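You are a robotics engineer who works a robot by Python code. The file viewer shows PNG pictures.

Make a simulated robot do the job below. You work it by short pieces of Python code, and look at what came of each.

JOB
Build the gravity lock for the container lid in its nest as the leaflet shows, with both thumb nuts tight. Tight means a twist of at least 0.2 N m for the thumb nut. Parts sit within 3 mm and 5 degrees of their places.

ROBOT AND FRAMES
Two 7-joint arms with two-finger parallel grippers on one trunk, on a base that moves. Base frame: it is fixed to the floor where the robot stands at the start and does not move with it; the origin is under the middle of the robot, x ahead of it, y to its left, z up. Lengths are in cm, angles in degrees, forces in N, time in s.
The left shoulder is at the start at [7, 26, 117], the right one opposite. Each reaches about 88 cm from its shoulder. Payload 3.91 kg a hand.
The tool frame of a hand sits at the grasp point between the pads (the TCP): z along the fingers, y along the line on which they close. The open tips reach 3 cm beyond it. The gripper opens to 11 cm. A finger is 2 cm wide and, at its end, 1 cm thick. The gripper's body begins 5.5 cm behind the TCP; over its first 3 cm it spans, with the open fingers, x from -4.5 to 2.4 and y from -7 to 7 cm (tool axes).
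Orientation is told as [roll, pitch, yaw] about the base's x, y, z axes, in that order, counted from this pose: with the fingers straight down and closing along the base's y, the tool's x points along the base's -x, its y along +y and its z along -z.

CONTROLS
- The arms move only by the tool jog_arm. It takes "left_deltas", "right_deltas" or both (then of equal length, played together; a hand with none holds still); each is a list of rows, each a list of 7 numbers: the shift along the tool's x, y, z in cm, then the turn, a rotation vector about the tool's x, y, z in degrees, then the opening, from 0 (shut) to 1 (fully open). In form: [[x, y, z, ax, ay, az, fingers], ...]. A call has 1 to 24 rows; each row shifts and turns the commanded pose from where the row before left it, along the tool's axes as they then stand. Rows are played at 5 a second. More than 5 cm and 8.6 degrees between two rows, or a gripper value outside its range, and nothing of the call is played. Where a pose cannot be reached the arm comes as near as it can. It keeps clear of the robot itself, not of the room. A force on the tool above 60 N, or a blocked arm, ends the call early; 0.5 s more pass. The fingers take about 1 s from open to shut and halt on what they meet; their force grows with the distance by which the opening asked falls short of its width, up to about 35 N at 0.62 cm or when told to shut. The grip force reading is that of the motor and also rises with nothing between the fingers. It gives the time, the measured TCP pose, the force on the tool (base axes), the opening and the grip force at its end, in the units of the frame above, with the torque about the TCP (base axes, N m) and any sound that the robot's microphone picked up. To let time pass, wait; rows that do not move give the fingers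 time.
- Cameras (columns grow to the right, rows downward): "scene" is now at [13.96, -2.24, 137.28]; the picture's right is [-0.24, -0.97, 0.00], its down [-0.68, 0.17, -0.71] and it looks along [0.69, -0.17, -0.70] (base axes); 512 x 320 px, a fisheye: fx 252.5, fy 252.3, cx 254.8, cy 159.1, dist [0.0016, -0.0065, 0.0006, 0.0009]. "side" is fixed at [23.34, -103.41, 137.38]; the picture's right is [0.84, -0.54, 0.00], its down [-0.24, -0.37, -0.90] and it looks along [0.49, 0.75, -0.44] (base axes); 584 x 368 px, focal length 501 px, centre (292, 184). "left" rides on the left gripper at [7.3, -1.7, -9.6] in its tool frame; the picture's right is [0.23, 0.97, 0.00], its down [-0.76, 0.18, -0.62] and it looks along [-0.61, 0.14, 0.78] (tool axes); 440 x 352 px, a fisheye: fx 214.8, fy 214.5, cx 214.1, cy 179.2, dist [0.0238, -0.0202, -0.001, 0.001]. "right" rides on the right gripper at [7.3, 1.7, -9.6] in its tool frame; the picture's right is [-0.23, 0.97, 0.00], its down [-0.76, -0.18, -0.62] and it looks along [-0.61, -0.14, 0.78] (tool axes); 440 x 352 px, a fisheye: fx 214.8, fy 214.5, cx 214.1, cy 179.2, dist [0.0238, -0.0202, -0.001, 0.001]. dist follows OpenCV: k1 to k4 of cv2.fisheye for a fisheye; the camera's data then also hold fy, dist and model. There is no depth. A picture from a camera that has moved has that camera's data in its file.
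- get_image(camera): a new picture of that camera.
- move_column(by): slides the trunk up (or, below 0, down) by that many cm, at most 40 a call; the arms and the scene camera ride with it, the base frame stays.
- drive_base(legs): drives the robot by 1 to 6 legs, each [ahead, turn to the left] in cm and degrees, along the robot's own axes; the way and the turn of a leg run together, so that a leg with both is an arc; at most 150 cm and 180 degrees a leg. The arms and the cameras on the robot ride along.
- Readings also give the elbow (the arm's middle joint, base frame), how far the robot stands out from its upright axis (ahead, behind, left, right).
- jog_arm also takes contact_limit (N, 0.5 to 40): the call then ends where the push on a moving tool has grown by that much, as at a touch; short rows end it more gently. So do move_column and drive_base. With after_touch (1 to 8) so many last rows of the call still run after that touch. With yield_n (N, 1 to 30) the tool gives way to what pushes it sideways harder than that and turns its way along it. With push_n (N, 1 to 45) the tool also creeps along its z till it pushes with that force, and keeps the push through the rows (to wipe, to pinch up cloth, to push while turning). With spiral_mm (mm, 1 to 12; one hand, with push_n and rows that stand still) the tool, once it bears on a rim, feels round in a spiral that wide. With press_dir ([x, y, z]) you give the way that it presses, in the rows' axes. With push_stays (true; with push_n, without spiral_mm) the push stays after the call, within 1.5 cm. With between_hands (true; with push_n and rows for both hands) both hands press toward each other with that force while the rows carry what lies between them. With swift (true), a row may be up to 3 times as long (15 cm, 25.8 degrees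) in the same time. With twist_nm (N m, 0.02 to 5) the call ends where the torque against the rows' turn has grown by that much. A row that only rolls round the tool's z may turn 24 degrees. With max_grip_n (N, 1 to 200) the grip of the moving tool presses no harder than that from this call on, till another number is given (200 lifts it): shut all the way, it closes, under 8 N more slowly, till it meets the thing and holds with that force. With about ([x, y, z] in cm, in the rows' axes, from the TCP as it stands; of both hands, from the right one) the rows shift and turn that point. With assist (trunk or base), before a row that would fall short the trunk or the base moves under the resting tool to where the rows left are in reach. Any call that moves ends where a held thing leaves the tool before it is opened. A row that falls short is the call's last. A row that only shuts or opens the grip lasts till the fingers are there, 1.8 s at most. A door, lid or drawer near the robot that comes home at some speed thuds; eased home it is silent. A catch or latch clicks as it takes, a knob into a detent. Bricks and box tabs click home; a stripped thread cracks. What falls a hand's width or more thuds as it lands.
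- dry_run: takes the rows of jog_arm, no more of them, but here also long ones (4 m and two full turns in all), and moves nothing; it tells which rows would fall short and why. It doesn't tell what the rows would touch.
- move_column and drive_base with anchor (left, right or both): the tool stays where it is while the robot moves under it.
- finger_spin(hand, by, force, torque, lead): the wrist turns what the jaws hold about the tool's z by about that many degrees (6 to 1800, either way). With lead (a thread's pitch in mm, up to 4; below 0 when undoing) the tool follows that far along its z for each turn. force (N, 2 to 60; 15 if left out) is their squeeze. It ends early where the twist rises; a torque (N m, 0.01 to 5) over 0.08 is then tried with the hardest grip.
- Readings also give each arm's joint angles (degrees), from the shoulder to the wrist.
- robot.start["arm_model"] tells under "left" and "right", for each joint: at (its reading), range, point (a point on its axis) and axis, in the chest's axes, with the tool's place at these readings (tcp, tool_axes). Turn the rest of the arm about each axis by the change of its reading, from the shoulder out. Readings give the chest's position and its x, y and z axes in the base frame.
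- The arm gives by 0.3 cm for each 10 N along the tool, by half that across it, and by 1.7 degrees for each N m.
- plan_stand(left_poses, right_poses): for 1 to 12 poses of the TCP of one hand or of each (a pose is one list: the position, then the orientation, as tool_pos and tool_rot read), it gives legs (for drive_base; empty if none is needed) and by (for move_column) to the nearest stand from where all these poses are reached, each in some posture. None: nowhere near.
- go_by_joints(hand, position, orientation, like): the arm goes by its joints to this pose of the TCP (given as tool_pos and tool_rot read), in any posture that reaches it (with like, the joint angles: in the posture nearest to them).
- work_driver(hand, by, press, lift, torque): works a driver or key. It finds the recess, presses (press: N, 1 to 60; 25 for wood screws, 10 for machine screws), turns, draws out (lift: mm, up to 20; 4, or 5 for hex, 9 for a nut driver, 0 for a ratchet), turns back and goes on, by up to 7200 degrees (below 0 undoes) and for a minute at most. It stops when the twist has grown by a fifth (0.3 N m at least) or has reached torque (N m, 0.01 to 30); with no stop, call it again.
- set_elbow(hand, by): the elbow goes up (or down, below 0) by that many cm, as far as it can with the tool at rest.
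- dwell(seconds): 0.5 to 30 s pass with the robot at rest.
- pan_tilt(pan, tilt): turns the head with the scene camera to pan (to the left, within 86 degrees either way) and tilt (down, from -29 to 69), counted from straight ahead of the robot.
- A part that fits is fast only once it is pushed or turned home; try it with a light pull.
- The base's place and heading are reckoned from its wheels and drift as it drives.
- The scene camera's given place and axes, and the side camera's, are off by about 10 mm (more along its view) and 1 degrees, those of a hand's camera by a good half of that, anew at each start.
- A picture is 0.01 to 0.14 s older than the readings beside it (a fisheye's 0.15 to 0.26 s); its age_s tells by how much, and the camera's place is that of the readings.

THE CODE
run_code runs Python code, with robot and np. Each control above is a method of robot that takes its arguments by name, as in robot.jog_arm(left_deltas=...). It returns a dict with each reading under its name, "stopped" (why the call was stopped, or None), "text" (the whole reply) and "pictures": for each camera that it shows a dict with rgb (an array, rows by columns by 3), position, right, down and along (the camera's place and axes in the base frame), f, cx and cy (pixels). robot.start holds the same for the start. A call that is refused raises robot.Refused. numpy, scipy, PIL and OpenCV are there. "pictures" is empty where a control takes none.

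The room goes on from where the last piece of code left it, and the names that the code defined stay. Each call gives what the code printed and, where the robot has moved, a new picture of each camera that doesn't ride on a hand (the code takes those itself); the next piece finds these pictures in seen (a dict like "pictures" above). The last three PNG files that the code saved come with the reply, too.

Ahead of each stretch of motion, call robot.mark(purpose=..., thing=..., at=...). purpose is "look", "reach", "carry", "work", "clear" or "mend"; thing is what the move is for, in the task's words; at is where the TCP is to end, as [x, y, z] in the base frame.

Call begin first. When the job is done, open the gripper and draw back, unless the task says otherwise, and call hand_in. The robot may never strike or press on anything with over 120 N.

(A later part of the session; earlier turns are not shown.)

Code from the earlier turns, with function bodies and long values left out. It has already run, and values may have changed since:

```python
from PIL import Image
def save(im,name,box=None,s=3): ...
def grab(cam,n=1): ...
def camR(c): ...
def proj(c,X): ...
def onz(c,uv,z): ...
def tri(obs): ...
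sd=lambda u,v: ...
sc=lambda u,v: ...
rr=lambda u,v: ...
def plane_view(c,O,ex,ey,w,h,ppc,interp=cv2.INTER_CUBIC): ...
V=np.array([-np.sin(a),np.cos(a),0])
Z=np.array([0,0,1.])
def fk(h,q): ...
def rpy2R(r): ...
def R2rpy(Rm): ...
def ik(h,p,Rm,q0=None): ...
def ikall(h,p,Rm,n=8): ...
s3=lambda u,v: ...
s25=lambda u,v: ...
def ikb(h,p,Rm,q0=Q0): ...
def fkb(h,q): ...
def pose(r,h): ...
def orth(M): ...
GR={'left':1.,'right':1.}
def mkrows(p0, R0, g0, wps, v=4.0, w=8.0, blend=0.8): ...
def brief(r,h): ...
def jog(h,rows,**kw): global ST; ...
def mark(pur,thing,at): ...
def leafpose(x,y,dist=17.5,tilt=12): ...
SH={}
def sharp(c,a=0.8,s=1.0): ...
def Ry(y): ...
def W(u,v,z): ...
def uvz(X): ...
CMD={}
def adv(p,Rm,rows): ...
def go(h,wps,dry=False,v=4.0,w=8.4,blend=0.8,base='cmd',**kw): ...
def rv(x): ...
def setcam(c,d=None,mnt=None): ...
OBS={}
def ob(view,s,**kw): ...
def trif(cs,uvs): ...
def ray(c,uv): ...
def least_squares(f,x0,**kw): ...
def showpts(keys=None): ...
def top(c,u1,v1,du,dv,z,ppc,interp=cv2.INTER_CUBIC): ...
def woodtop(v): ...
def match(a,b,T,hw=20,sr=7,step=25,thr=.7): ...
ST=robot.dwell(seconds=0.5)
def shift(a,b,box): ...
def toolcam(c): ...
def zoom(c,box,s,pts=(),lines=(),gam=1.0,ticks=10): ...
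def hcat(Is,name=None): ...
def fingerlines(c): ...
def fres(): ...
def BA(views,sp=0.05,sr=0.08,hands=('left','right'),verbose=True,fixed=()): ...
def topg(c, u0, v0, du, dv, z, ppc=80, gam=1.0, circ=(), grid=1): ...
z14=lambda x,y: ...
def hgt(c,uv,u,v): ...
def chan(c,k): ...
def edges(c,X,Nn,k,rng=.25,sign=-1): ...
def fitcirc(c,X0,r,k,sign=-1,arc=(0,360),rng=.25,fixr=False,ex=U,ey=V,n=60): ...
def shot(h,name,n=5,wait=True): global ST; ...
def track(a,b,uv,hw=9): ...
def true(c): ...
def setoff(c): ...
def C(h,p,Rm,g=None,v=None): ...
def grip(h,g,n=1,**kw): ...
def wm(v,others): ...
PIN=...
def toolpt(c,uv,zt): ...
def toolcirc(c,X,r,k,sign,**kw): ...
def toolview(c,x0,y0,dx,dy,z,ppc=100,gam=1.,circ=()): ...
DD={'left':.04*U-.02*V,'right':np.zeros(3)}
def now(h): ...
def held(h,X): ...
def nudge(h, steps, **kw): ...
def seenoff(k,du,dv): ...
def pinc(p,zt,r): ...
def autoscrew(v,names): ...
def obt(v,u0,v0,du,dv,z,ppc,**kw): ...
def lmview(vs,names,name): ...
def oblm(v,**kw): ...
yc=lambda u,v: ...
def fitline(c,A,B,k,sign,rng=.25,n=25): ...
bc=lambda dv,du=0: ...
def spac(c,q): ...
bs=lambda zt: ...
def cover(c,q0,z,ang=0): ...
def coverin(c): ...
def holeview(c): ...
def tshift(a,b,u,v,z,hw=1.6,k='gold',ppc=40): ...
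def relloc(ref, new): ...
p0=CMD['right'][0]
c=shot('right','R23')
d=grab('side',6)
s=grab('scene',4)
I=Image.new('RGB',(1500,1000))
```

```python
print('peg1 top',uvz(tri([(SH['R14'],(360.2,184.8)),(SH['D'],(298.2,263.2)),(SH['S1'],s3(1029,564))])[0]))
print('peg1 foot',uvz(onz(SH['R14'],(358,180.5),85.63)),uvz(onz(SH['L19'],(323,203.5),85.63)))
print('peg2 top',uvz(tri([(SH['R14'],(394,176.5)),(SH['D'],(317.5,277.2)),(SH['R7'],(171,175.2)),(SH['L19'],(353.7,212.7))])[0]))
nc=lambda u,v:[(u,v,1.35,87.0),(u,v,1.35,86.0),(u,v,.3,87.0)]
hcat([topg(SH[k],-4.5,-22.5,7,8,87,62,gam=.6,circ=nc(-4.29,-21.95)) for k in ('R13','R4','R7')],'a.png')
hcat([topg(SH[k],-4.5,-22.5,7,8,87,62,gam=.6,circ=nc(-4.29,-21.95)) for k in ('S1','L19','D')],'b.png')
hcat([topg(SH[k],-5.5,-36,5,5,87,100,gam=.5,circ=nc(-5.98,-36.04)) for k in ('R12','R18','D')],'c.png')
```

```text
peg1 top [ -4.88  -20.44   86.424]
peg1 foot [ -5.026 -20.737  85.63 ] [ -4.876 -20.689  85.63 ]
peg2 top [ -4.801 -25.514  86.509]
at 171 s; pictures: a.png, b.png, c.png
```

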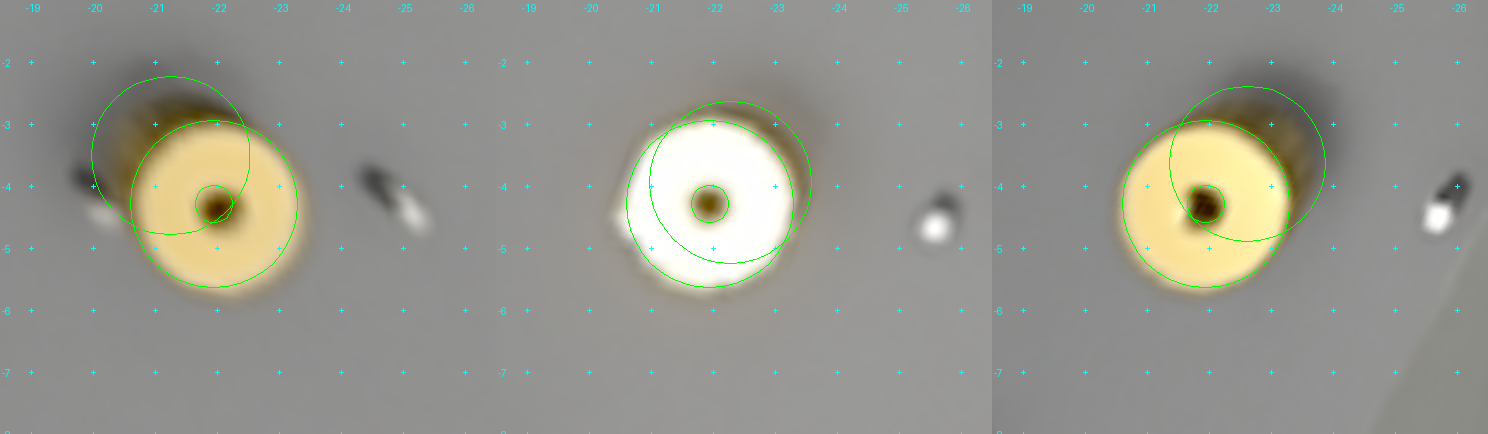

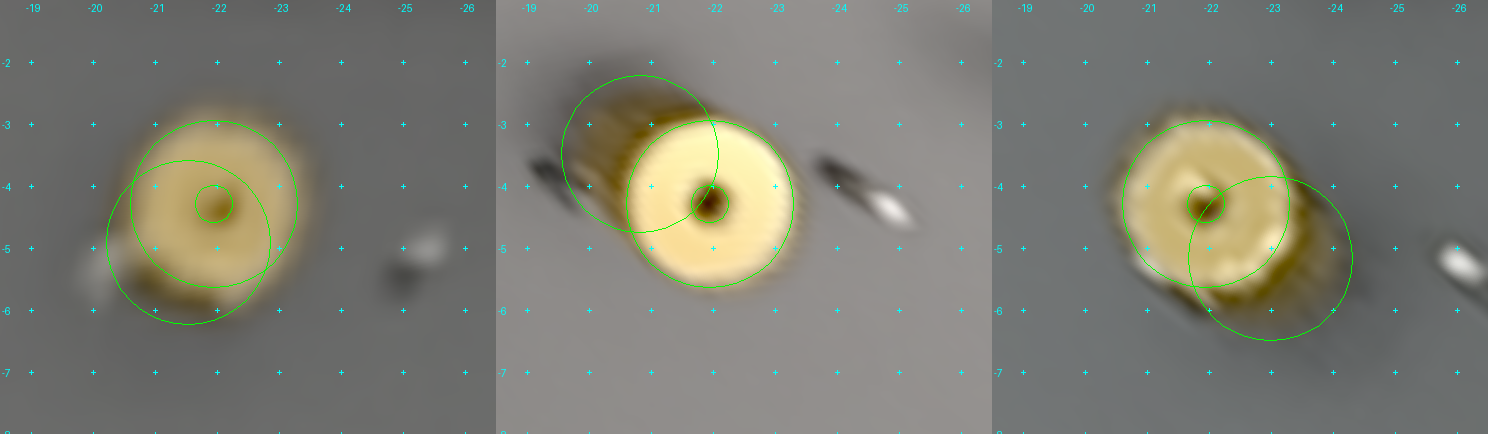

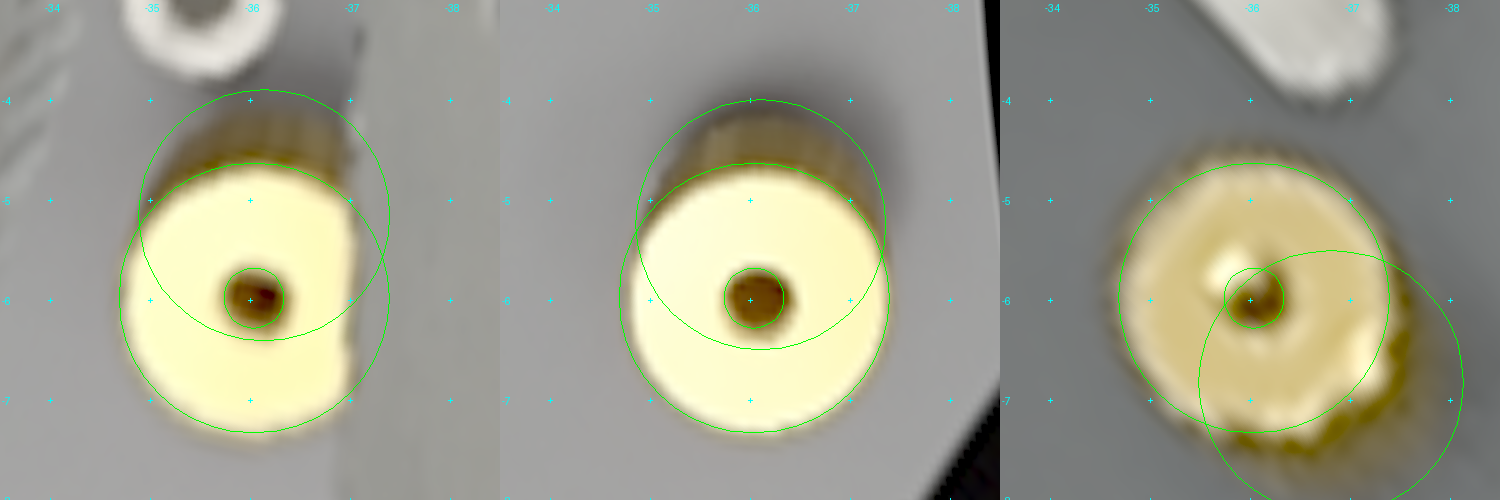

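```python
RN=Ry(112)
mark('reach','thumb nut',W(-4.3,-21.95,89.3))
go('right',[(W(-4.25,-21.95,95.5),RN,.4),(W(-4.25,-21.95,91.2),RN,.37,1.8)])
c=shot('right','R24');DD['right']=np.zeros(3)
def nut(c,q,z=87.02):
    p,Rm=true(c)
    X,r,e=fitcirc(c,W(q[0],q[1],z),.3,'lum',1);print('hole',uvz(X),round(r,3),round(e,3),Rm.T@(X-p))
    X2,r,e=fitcirc(c,X,1.28,'r',-1);print('rim',uvz(X2),round(r,3),round(e,3),Rm.T@(X2-p))
    return uvz(X2)
g=nut(c,(-4.3,-21.95))
hcat([topg(c,g[0],g[1],6,7,87,130,gam=.7,circ=[(g[0],g[1],1.3),(g[0],g[1],.3),(g[0],g[1],1.3,86.25)])],'b.png')
```

```text
t 173.4 right pos [62.59, -46.2, 91.13] rot [-0.2, 0.1, 116.9] F [0.1, -0.5, 0.3] T [-0.01, -0.03, 0.0] w 4.09 gf 0.1 q [109.0, 33.2, -116.5, 124.6, -68.1, 4.1, 68.4] chest z 116.83 stopped: None
    right joints allow a turn about the tool's z of : [100.0, -240.0]
   uvz [ -4.299 -21.993  91.13 ] meas-cmd [-0.045 -0.047 -0.07 ] [ 0.002 -0.224 -0.5  ]
   rest right [ -4.288 -21.984  91.12 ] [-0.3, 0.1, 116.9] F [0.18, -0.17, 0.15] T [0.02, 0.01, -0.01] w 4.09
hole [ -4.301 -22.005  87.02 ] 0.393 0.021 [0.008 0.042 4.1  ]
rim [ -4.283 -22.013  87.02 ] 1.255 0.019 [0.022 0.027 4.1  ]
at 174 s; pictures: scene, side, b.png
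```

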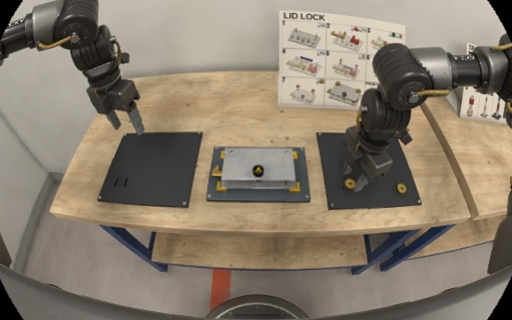

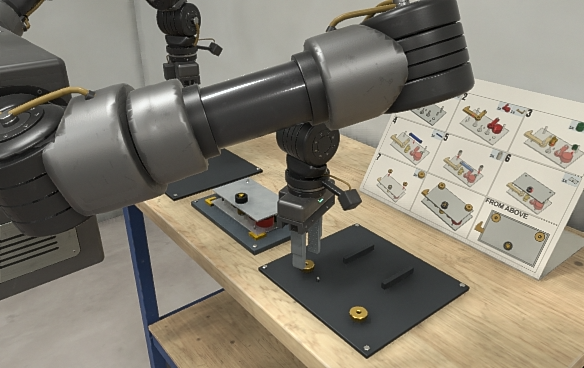

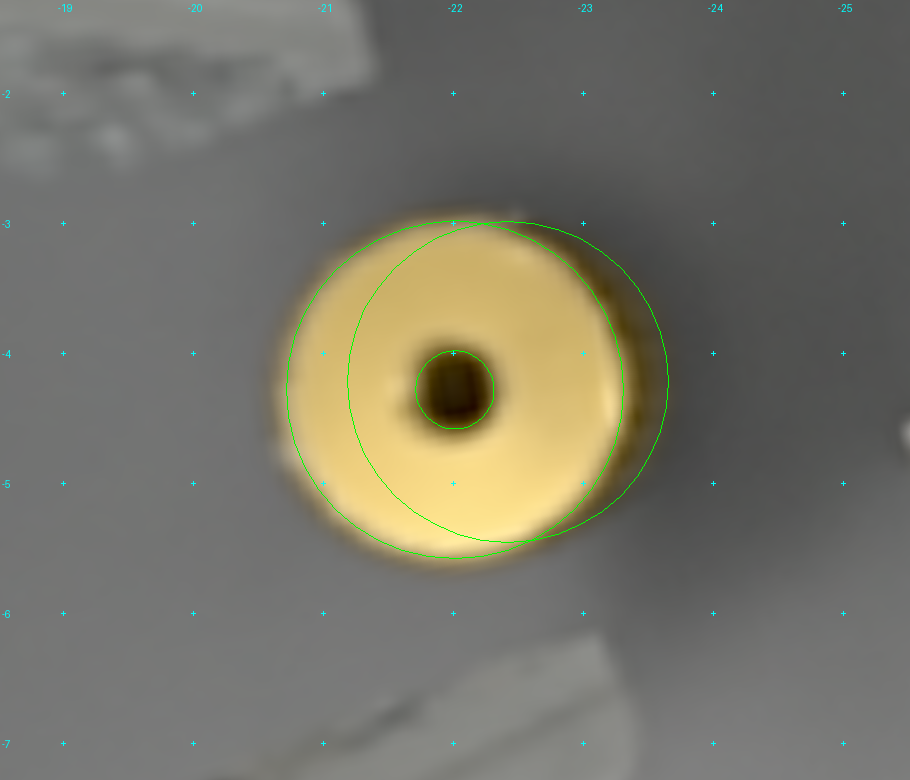

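```python
GR['right']=.33
nudge('right',[(0,0,-.7),(0,0,-.7),(0,0,-.45)])
c=shot('right','R25');g=nut(c,g)
hcat([topg(c,g[0],g[1],6,7,87,110,gam=.7,circ=[(g[0],g[1],1.3),(g[0],g[1],.3),(g[0],g[1],1.3,86.25)])],'b.png')
```

```text
t 174.9 right pos [62.55, -46.13, 89.19] rot [-0.3, 0.1, 117.4] F [-0.1, 0.1, 0.8] T [0.02, 0.01, -0.03] w 3.62 gf 0.1 q [106.3, 32.7, -117.2, 123.8, -67.4, 1.3, 67.5] chest z 116.83 stopped: None
    right joints allow a turn about the tool's z of : [100.0, -240.0]
   tcp [ -4.332 -21.92   89.19 ] meas-cmd [-0.085  0.023 -0.16 ]
   rest right [ -4.341 -21.909  89.2  ] [-0.3, 0.1, 117.4] F [-0.14, 0.44, -0.21] T [0.0, -0.01, -0.02] w 3.62
hole [ -4.341 -22.089  87.02 ] 0.376 0.025 [0.164 0.079 2.18 ]
rim [ -4.308 -22.082  87.02 ] 1.273 0.021 [0.169 0.046 2.18 ]
at 175 s; pictures: scene, side, b.png
```

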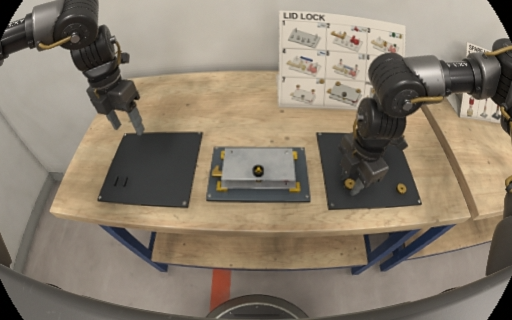

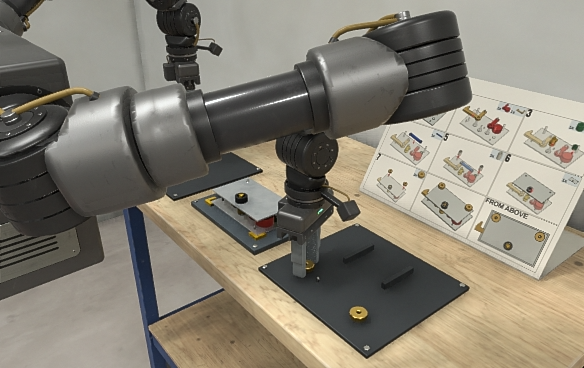

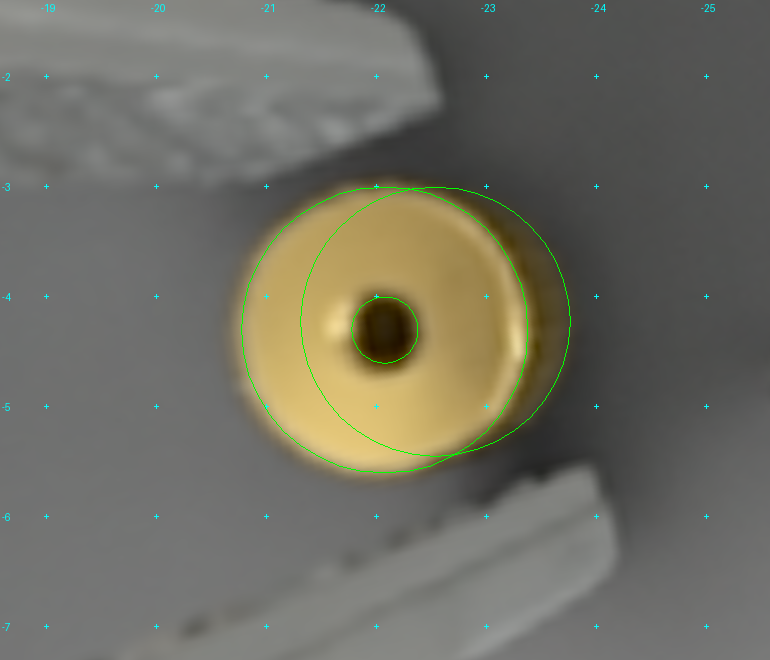

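```python
nudge('right',[(.02,-.12,0)])
grip('right',0)
c=shot('right','R26');g=nut(c,g)
hcat([topg(c,g[0],g[1],6,7,87,110,gam=.7,circ=[(g[0],g[1],1.3),(g[0],g[1],.3),(g[0],g[1],1.3,86.25)])],'b.png')
save(c,'a.png',None,2)
for k in ('R24','R25','R26'): autoscrew(k,['RtFL','RtBL'])
```

```text
t 175.7 right pos [62.57, -46.15, 89.23] rot [-0.3, 0.1, 117.4] F [-0.4, -1.1, 0.6] T [0.01, 0.01, -0.01] w 3.62 gf 0.0 q [106.5, 32.9, -117.2, 123.8, -67.5, 1.4, 67.4] chest z 116.83 stopped: None
    right joints allow a turn about the tool's z of : [100.0, -240.0]
   tcp [ -4.314 -21.941  89.23 ] meas-cmd [-0.096  0.12  -0.12 ]
t 176.5 right pos [62.59, -46.2, 89.21] rot [-0.1, 0.1, 116.9] F [0.3, 0.2, -0.4] T [0.01, 0.04, 0.01] w 2.48 gf 34.7 q [106.4, 32.9, -117.1, 123.8, -67.5, 1.5, 67.8] chest z 116.83 stopped: None
    left_mean force : [0.4, 0.09, 0.25]
    right_mean force : [-0.05, -0.36, -0.06]
    right joints allow a turn about the tool's z of : [100.0, -240.0]
   rest right [ -4.299 -21.993  89.21 ] [-0.1, 0.1, 116.9] F [0.13, -0.58, 0.16] T [0.0, 0.01, -0.02] w 2.48
hole [ -4.325 -21.96   87.02 ] 0.396 0.046 [-0.045  0.016  2.19 ]
rim [ -4.321 -22.019  87.02 ] 1.264 0.041 [0.012 0.033 2.19 ]
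R24 RtFL [-0.099  0.051] 0.36 0.065
R24 RtBL [ 0.037 -0.024] 0.36 0.033
R25 RtFL [0.113 0.152] 0.55 0.078
R25 RtBL [ 0.041 -0.087] 0.35 0.026
R26 RtFL [0.102 0.116] 0.49 0.075
R26 RtBL [-0.124 -0.143] 0.33 0.029
at 177 s; pictures: scene, side, b.png, a.png
```

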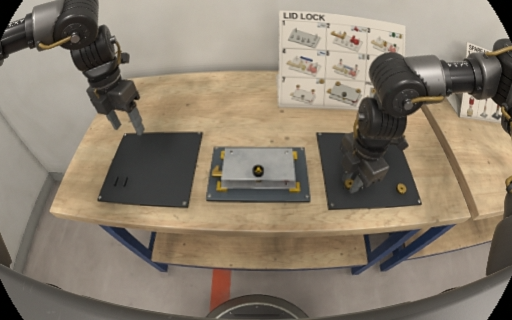

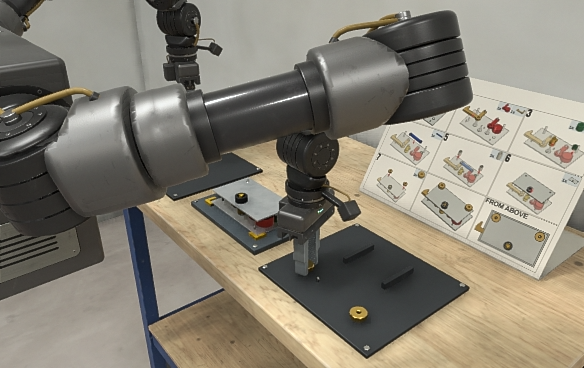

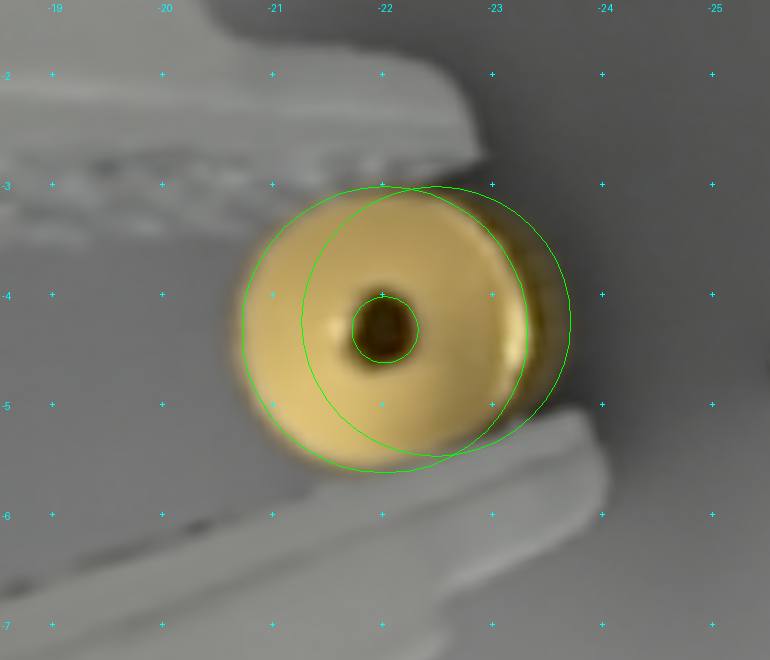

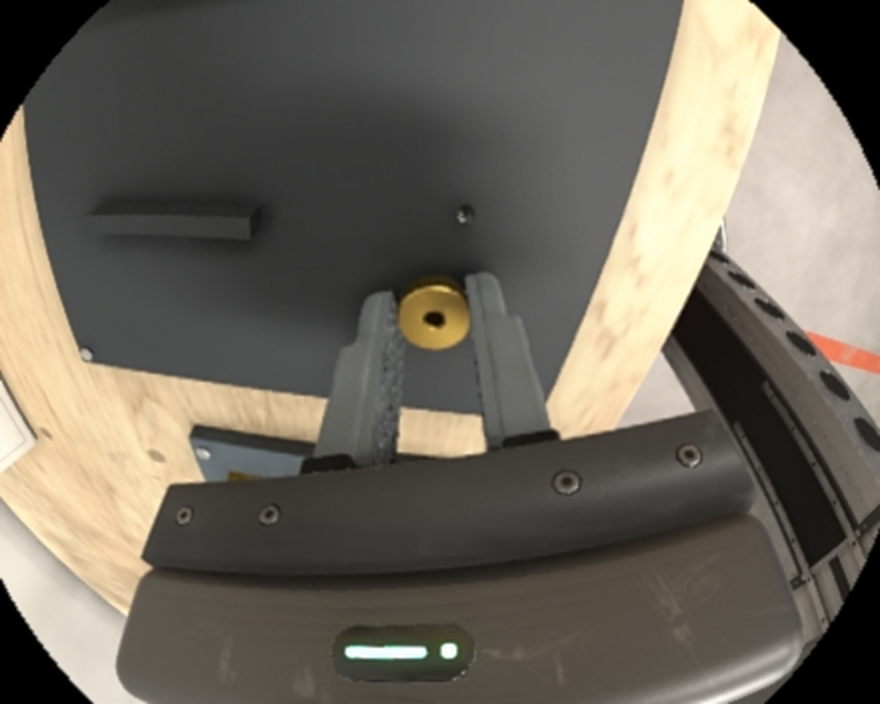

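```python
for k in ('RtFL','RtBL'):
    for v in ('R24','R25','R26'): OBS[k].pop(v)
HOLE=np.array([-.02,.02,3.58])
RS=Ry(240);pn=W(*PIN['studL'],0)
mark('carry','thumb nut',pn+93.4*Z)
p0=CMD['right'][0]
wps=[(p0+3.2*Z,None,0,2.2),(W(-3,-18,97),Ry(135),0),(pn+97.3*Z,Ry(232),0),(pn+96.2*Z,RS,0)]
go('right',wps,dry=True)
go('right',wps)
c=shot('right','R27');print(held('right',HOLE))
save(c,'a.png',None,2.5)
hcat([topg(c,2.5,6.5,7,8,89.9,130,gam=1.6,circ=[(*PIN['studL'],.25,89.9),(*PIN['studL'],.37,89.35)])],'b.png')
autoscrew('R27',['nBL'])
d=grab('side',6);hcat([zoom(d,(285,245,380,330),7)],'c.png')
```

```text
18 every row is in reach
t 181.0 right pos [67.14, -16.93, 96.26] rot [0.3, 0.1, -114.6] F [-0.5, -0.5, 0.1] T [0.01, 0.01, -0.01] w 2.48 gf 35.1 q [116.3, -13.0, -121.8, 80.6, -56.0, 30.9, -52.8] chest z 116.87 stopped: None
    right joints allow a turn about the tool's z of : [230.0, -110.0]
   uvz [ 2.986  6.719 96.26 ] meas-cmd [0.046 0.154 0.06 ] [-0.034 -0.314 -0.   ]
   rest right [ 2.996  6.728 96.29 ] [0.3, 0.2, -114.7] F [-0.07, -0.34, -0.06] T [0.0, 0.0, 0.01] w 2.48
[ 3.026  6.702 92.71 ]
R27 nBL [0.054 0.024] 0.35 0.008
at 182 s; pictures: scene, side, a.png, b.png, c.png
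```

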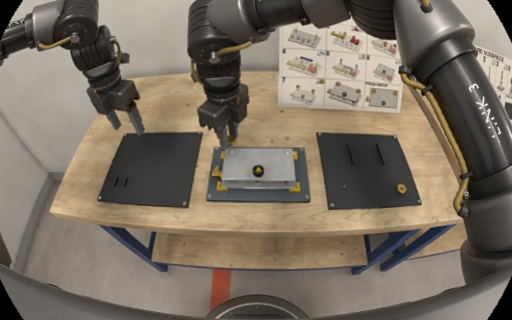

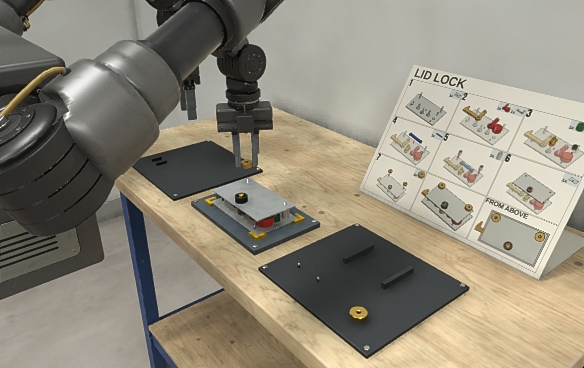

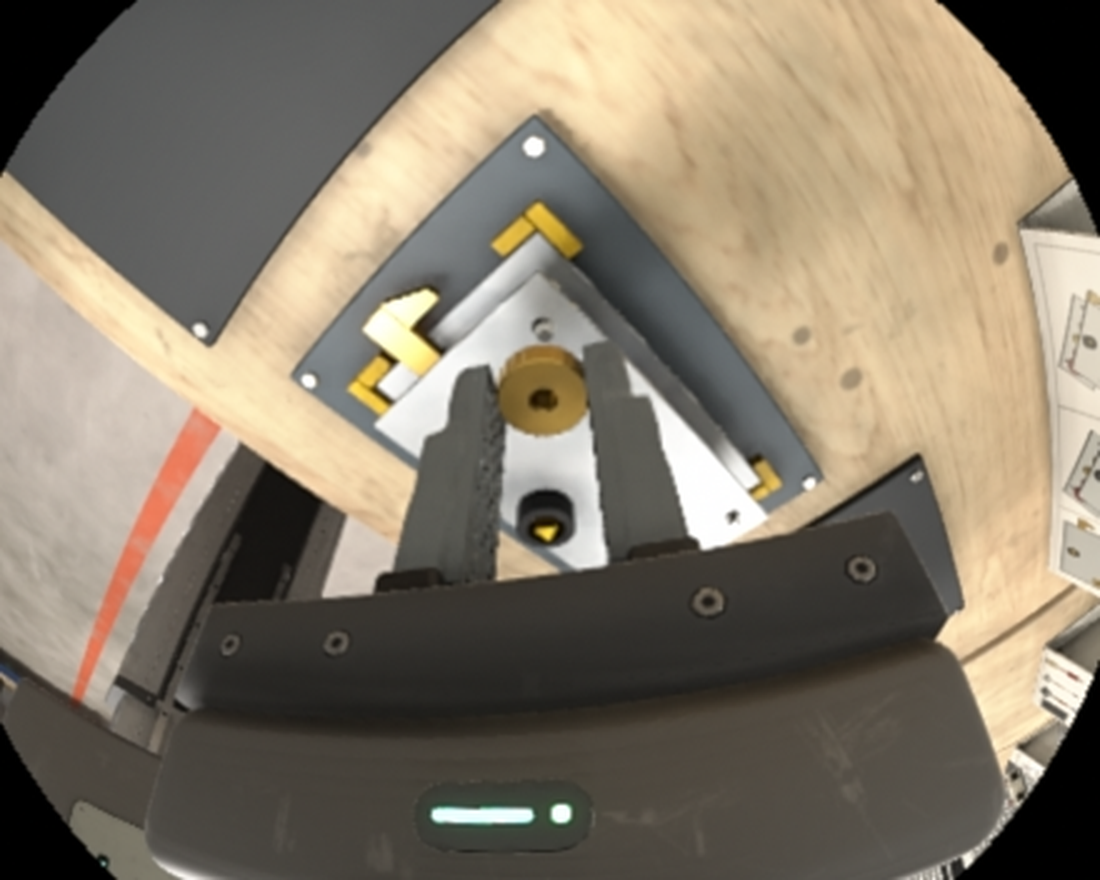

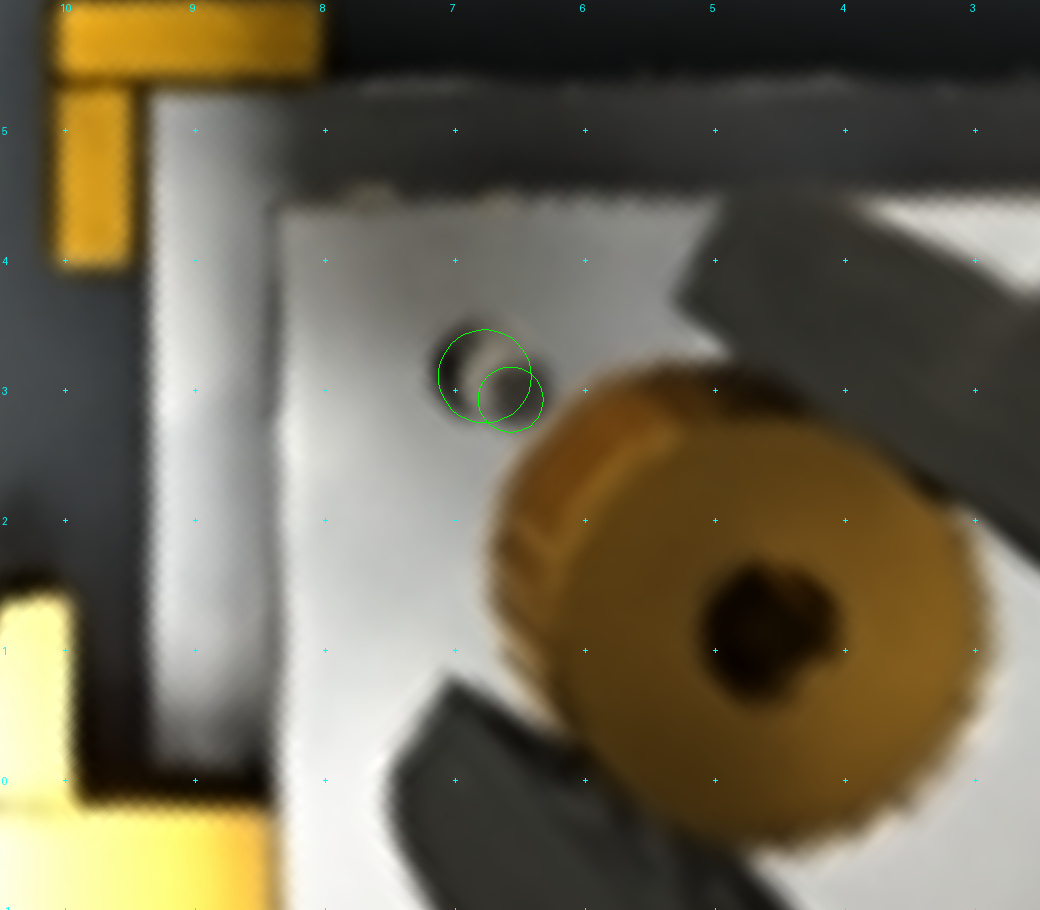

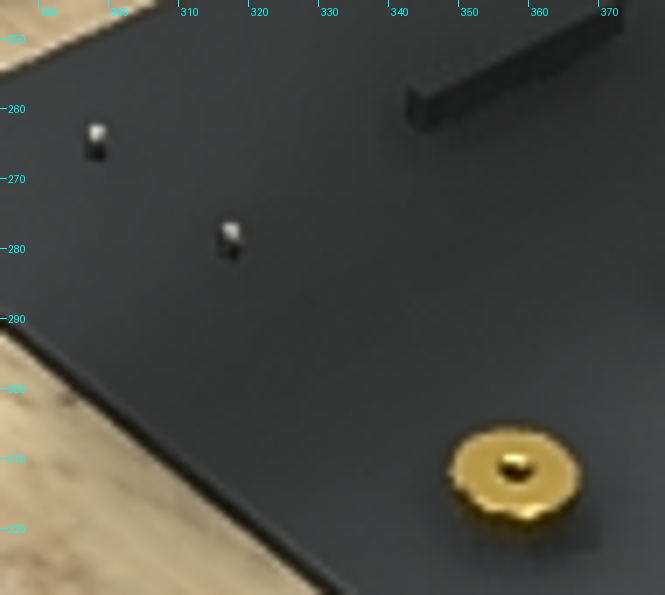

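```python
seenoff('R27',.04,-.01)
nudge('right',[(-.05,-.11,-.9),(0,0,-1.0),(0,0,-.5)])
c=shot('right','R28')
def relloc2(ref,new,feats):
    o=np.array([tshift(ref,new,*q,k='l',hw=hw)[0] for q,hw in feats]);print(o.round(3).tolist());return np.median(o,0)
FL=(((6.7,11.07,86.3),1.1),((4.4,9,87),1.3),((-7.5,11.06,86.3),1.1),((-1,10.5,87.45),1.2))
o=relloc2('R27','R28',FL);seenoff('R28',*o);print(held('right',HOLE),PIN['studL'])
hcat([topg(c,2.5,6.5,7,8,89.9,100,gam=1.2,circ=[(*PIN['studL'],.25,89.9),(*PIN['studL'],.37,89.35)])],'b.png')
d=grab('side',6);s=grab('scene',4);l=grab('left',4);hcat([zoom(s,(210,125,260,170),10),zoom(d,(225,155,275,200),10),zoom(l,(300,120,420,230),4)],'a.png')
```

```text
t 182.5 right pos [67.04, -17.07, 94.01] rot [0.3, 0.2, -114.7] F [0.0, 0.1, -0.2] T [0.03, 0.01, 0.04] w 2.48 gf 35.0 q [113.8, -13.0, -122.6, 81.0, -55.2, 28.3, -52.2] chest z 116.87 stopped: None
    right joints allow a turn about the tool's z of : [230.0, -110.0]
   tcp [ 2.833  6.599 94.01 ] meas-cmd [-0.014  0.128  0.21 ]
   rest right [ 2.843  6.592 94.01 ] [0.3, 0.2, -114.7] F [0.06, -0.14, -0.65] T [-0.01, 0.0, -0.03] w 2.48
[[0.004999999888241291, 0.02500000037252903], [0.00800000037997961, 0.03700000047683716], [-0.020999999716877937, 0.003000000026077032], [0.008999999612569809, -0.0010000000474974513]]
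[ 2.866  6.552 90.43 ] (2.925, 6.57)
at 183 s; pictures: scene, side, b.png, a.png
```

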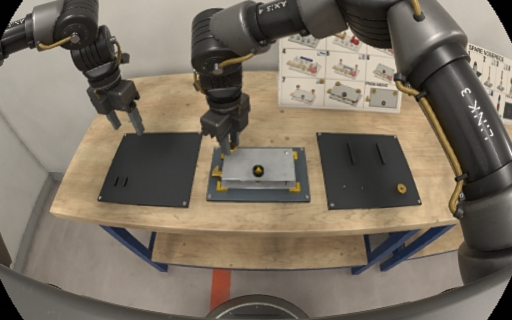

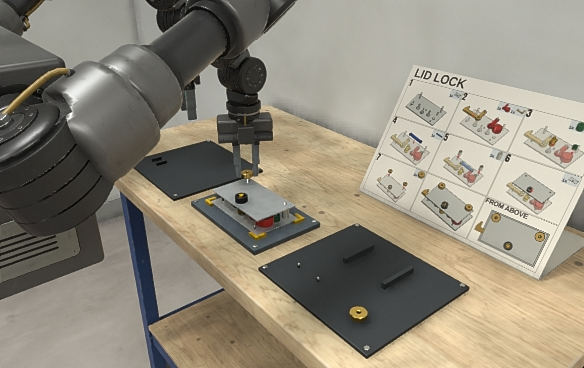

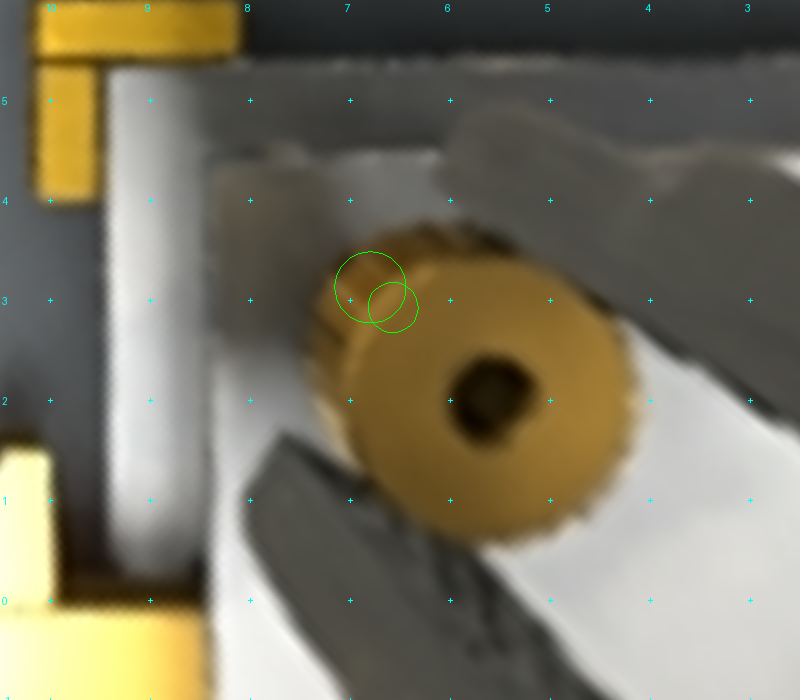

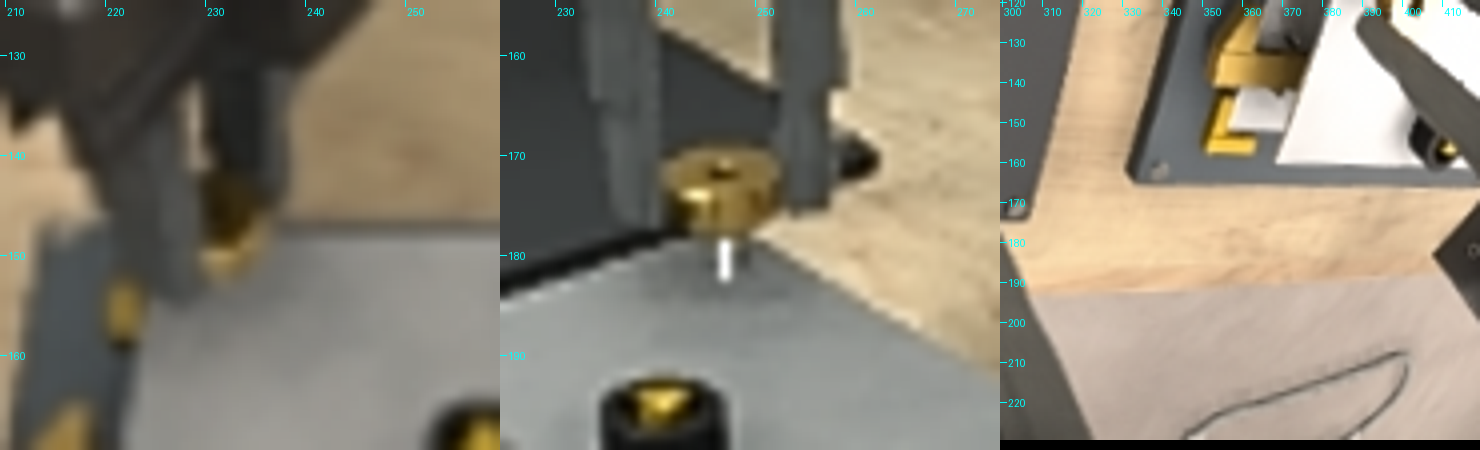

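```python
nudge('right',[(.05,.01,-.2)]+[(0,0,-.12)]*7,contact_limit=3)
c=shot('right','R29');o=relloc2('R27','R29',FL);seenoff('R29',*o);print(held('right',HOLE),PIN['studL'])
d=grab('side',6);s=grab('scene',4);hcat([zoom(s,(210,125,260,170),10),zoom(d,(225,155,275,200),10),toolview(c,0,0,4.5,5,2.19,100,circ=[(0,0.02,1.28,2.19)])],'a.png')
```

```text
t 184.4 right pos [67.0, -17.16, 93.55] rot [0.2, 0.2, -114.9] F [2.2, 0.5, 0.6] T [0.02, -0.04, 0.02] w 2.33 gf 35.4 q [113.3, -13.1, -122.7, 81.1, -55.1, 27.7, -52.1] chest z 116.87 stopped: stopped in row 5 (right hand): the force on the tool changed by as much as was asked; the commanded pose now lies on the row's line, as far along as the tool got
    right joints allow a turn about the tool's z of : [230.0, -110.0]
    stopped in row 5 (right hand) : the force on the tool changed by as much as was asked; the commanded pose now lies on the row's line, as far along as the tool got
   tcp [ 2.818  6.489 93.55 ] meas-cmd [-0.103  0.023  0.79 ]
   rest right [ 2.825  6.503 93.55 ] [0.1, 0.3, -114.9] F [2.63, 0.02, 1.16] T [0.04, -0.1, 0.0] w 2.33
[[-0.04500000178813934, -0.06599999964237213], [-0.07100000232458115, -0.027000000700354576], [-0.15000000596046448, -0.03799999877810478], [-0.20999999344348907, -0.061000000685453415]]
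[ 2.957  6.538 89.97 ] (2.925, 6.57)
at 185 s; pictures: scene, side, a.png
```

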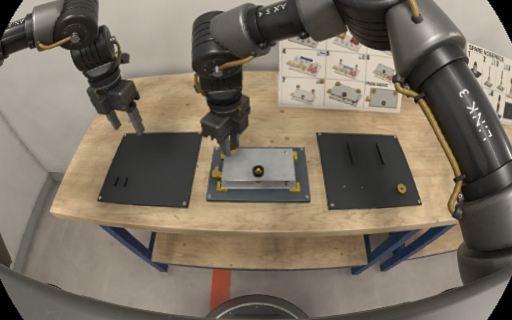

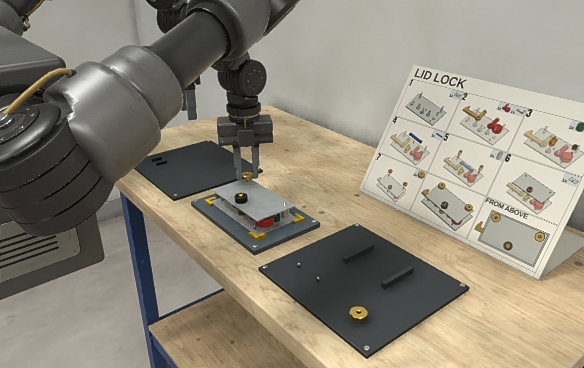

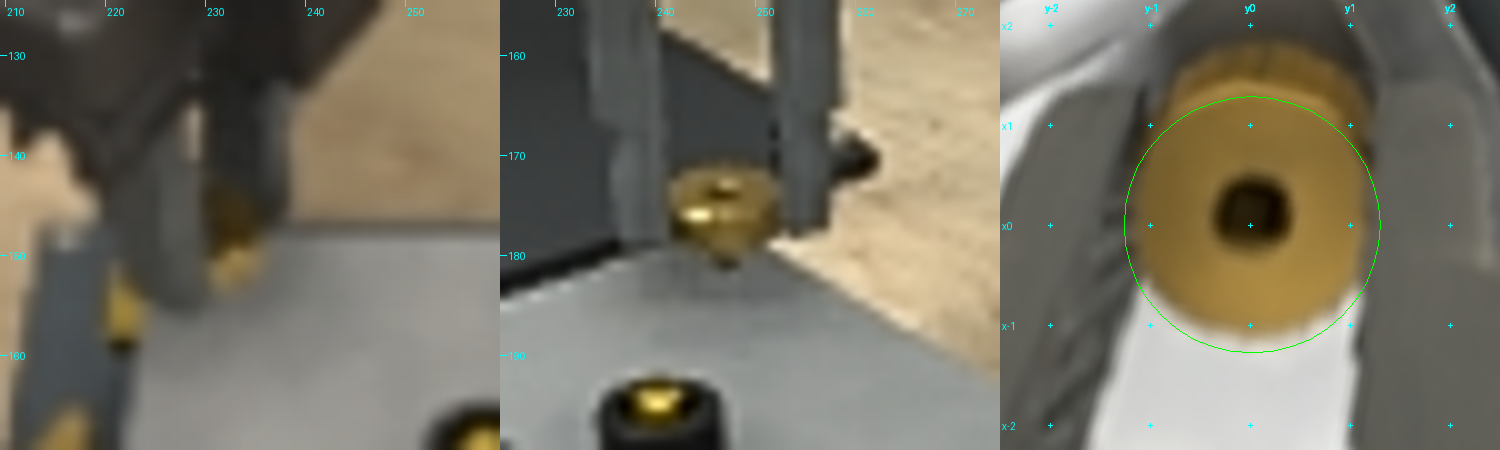

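```python
c=shot('right','R30',wait=False)
s=grab('side',5); sc=grab('scene',5)
save(c,'a.png',(0,0,440,352),2)
hcat([zoom(s,(205,165,305,235),8),zoom(sc,(210,135,310,195),8)],'b.png')
```

```text
at 185 s; pictures: a.png, b.png
```

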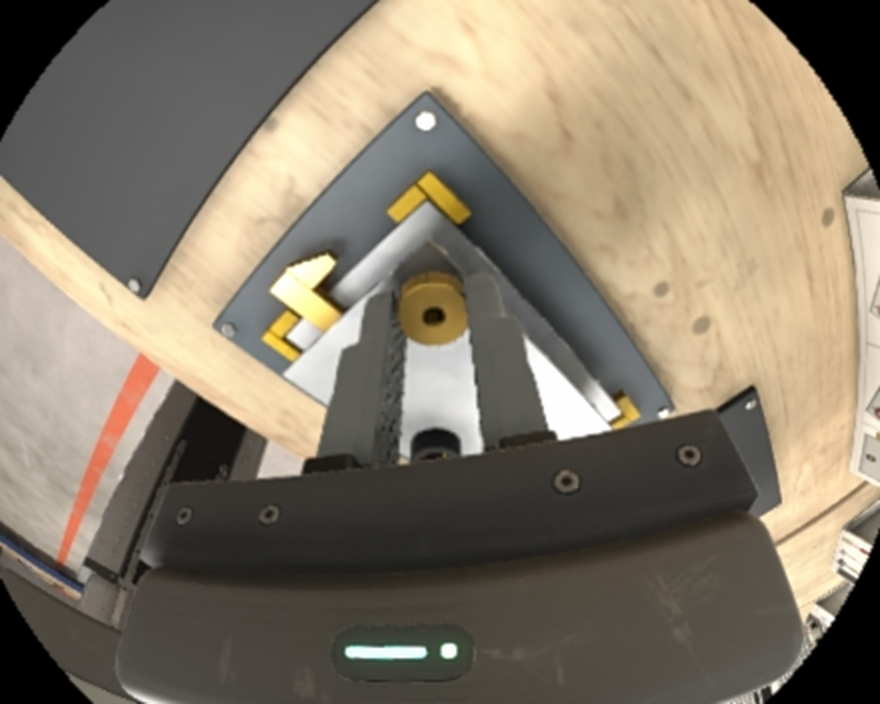

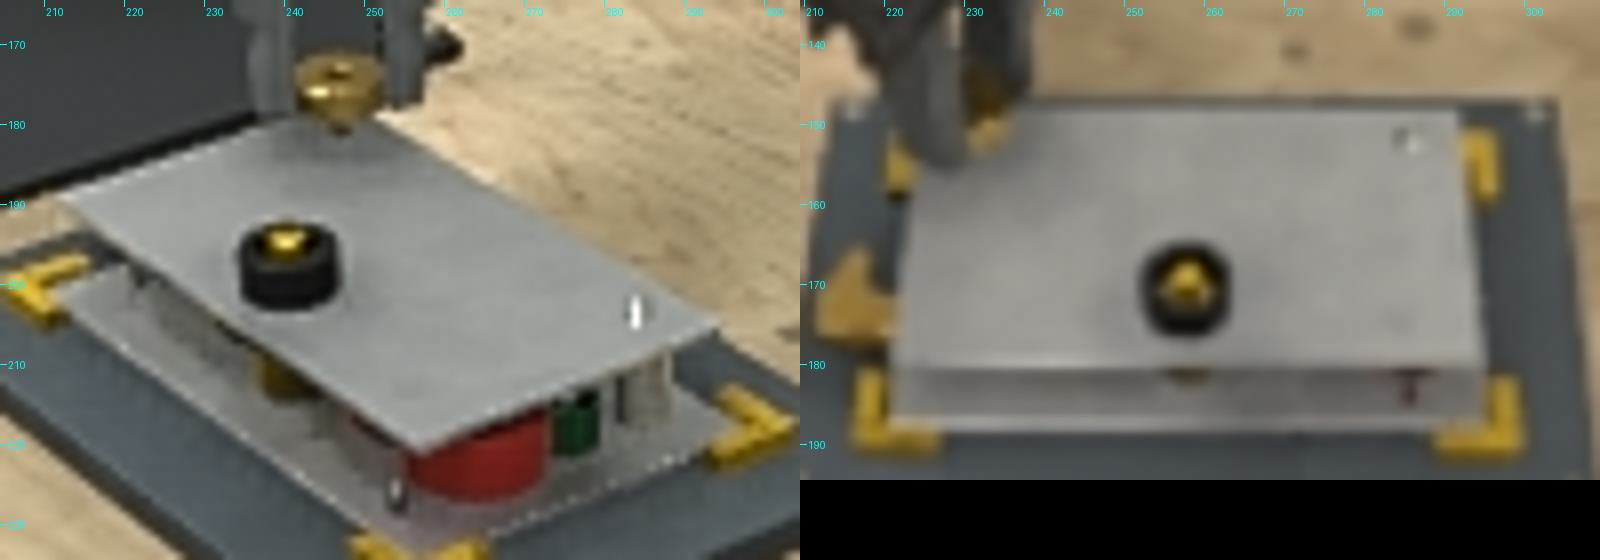

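```python
for nm in ['R27','R28','R29','R30']:
    c=SH[nm]
    for z in (2.2,):
        X,r,e=toolcirc(c,[0.05,0,z],.3,'lum',1);print(nm,c['w'],'hole',X,round(r,3),round(e,3),end=' | ')
        X,r,e=toolcirc(c,X,1.28,'sat' if False else 'r',-1,arc=(130,230),fixr=True);print('rim',X,round(r,3),round(e,3))
hcat([toolview(SH[n],0,0,5,5,2.2,100,gam=.7,circ=[(0,0,1.28,2.2),(0,0,.3,2.2)]) for n in ['R27','R28','R30']],'a.png')
```

```text
R27 2.48 hole [-0.064  0.015  2.2  ] 0.41 0.034 | rim [-0.275  0.03   2.2  ] 1.28 0.055
R28 2.48 hole [-0.055  0.016  2.2  ] 0.406 0.034 | rim [-0.267  0.016  2.2  ] 1.28 0.054
R29 2.33 hole [0.095 0.028 2.2  ] 0.418 0.009 | rim [-0.121  0.053  2.2  ] 1.28 0.046
R30 2.33 hole [0.095 0.028 2.2  ] 0.418 0.009 | rim [-0.121  0.051  2.2  ] 1.28 0.048
at 185 s; pictures: a.png
```

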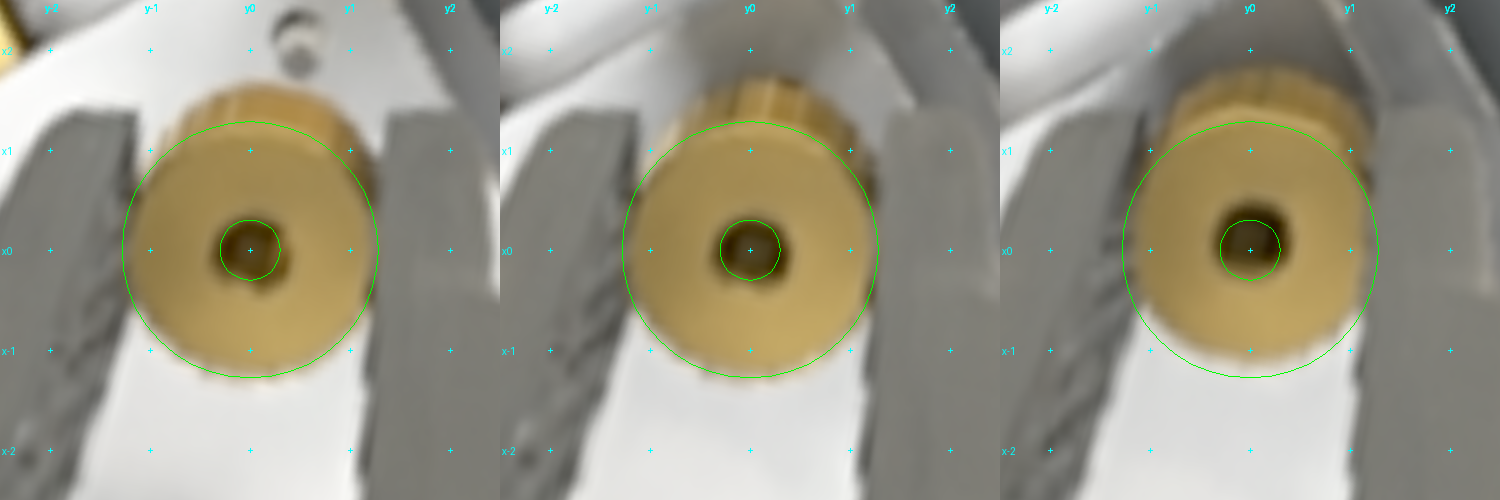

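```python
mark('work','thumb nut',W(2.925,6.57,92.95))
rows=[[0,0,0,0,0,22.,0.]]*8
try:
    r=jog('right',rows,push_n=3,twist_nm=0.3,about=[0.12,0.02,0])
    print(r['text'])
    c=shot('right','R31')
    s=grab('side',5)
    X,r_,e=toolcirc(c,[0.05,0,2.2],.4,'lum',1);print('hole',X,r_,e)
    hcat([toolview(c,0,0,5,5,2.2,100,gam=.7,circ=[(0,0,1.28,2.2),(0,0,.3,2.2)]),zoom(s,(205,160,305,235),8)],'a.png')
except robot.Refused as e:
    print('refused',e)
```

```text
t 187.1 right pos [67.0, -16.95, 93.5] rot [-0.2, 0.1, 69.2] F [1.2, -2.7, 2.2] T [-0.18, -0.02, 0.03] w 2.33 gf 35.1 q [98.0, -9.7, -96.5, 71.8, -85.0, 9.7, 109.0] chest z 116.87 stopped: None
    right joints allow a turn about the tool's z of : [60.0, -270.0]
t: 187.1
left_tool_pos: [63.96, 6.21, 101.48]
left_tool_rot: [-0.3, 0.2, 170.3]
left_force: [-0.4, 0.8, -0.8]
left_ft_torque: [0.01, -0.02, 0.0]
left_grip_width: 6.54
left_grasp_force: 0.1
left_joint angles: [124.0, 35.3, -122.8, 107.0, -71.0, 22.3, -39.0]
left_elbow: [45.81, 21.13, 133.7]
right_tool_pos: [67.0, -16.95, 93.5]
right_tool_rot: [-0.2, 0.1, 69.2]
right_force: [1.2, -2.7, 2.2]
right_ft_torque: [-0.18, -0.02, 0.03]
right_grip_width: 2.33
right_grasp_force: 35.1
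right_joint angles: [98.0, -9.7, -96.5, 71.8, -85.0, 9.7, 109.0]
right_elbow: [61.61, -39.84, 121.56]
right joints allow a turn about the tool's z of: [60.0, -270.0]
trunk travel left (down, up): [-67.8, 26.2]
robot x, y, heading: [16.54, -28.65, 7.1]
stands out: [61.4, 28.4, 53.6, 32.6]
chest position: [16.41, -28.5, 116.87]
chest axes: [[0.993, 0.1179, -0.0002], [-0.1179, 0.993, 0.0002], [0.0002, -0.0002, 1.0]]
head pan, tilt: [0.1, 52.0]
   rest right [ 2.844  6.712 93.5  ] [-0.2, 0.1, 69.2] F [0.88, -2.63, 1.59] T [-0.2, -0.05, 0.01] w 2.33
hole [0.185 0.026 2.2  ] 0.36224193959070194 0.039845821377349024
at 188 s; pictures: scene, side, a.png
```

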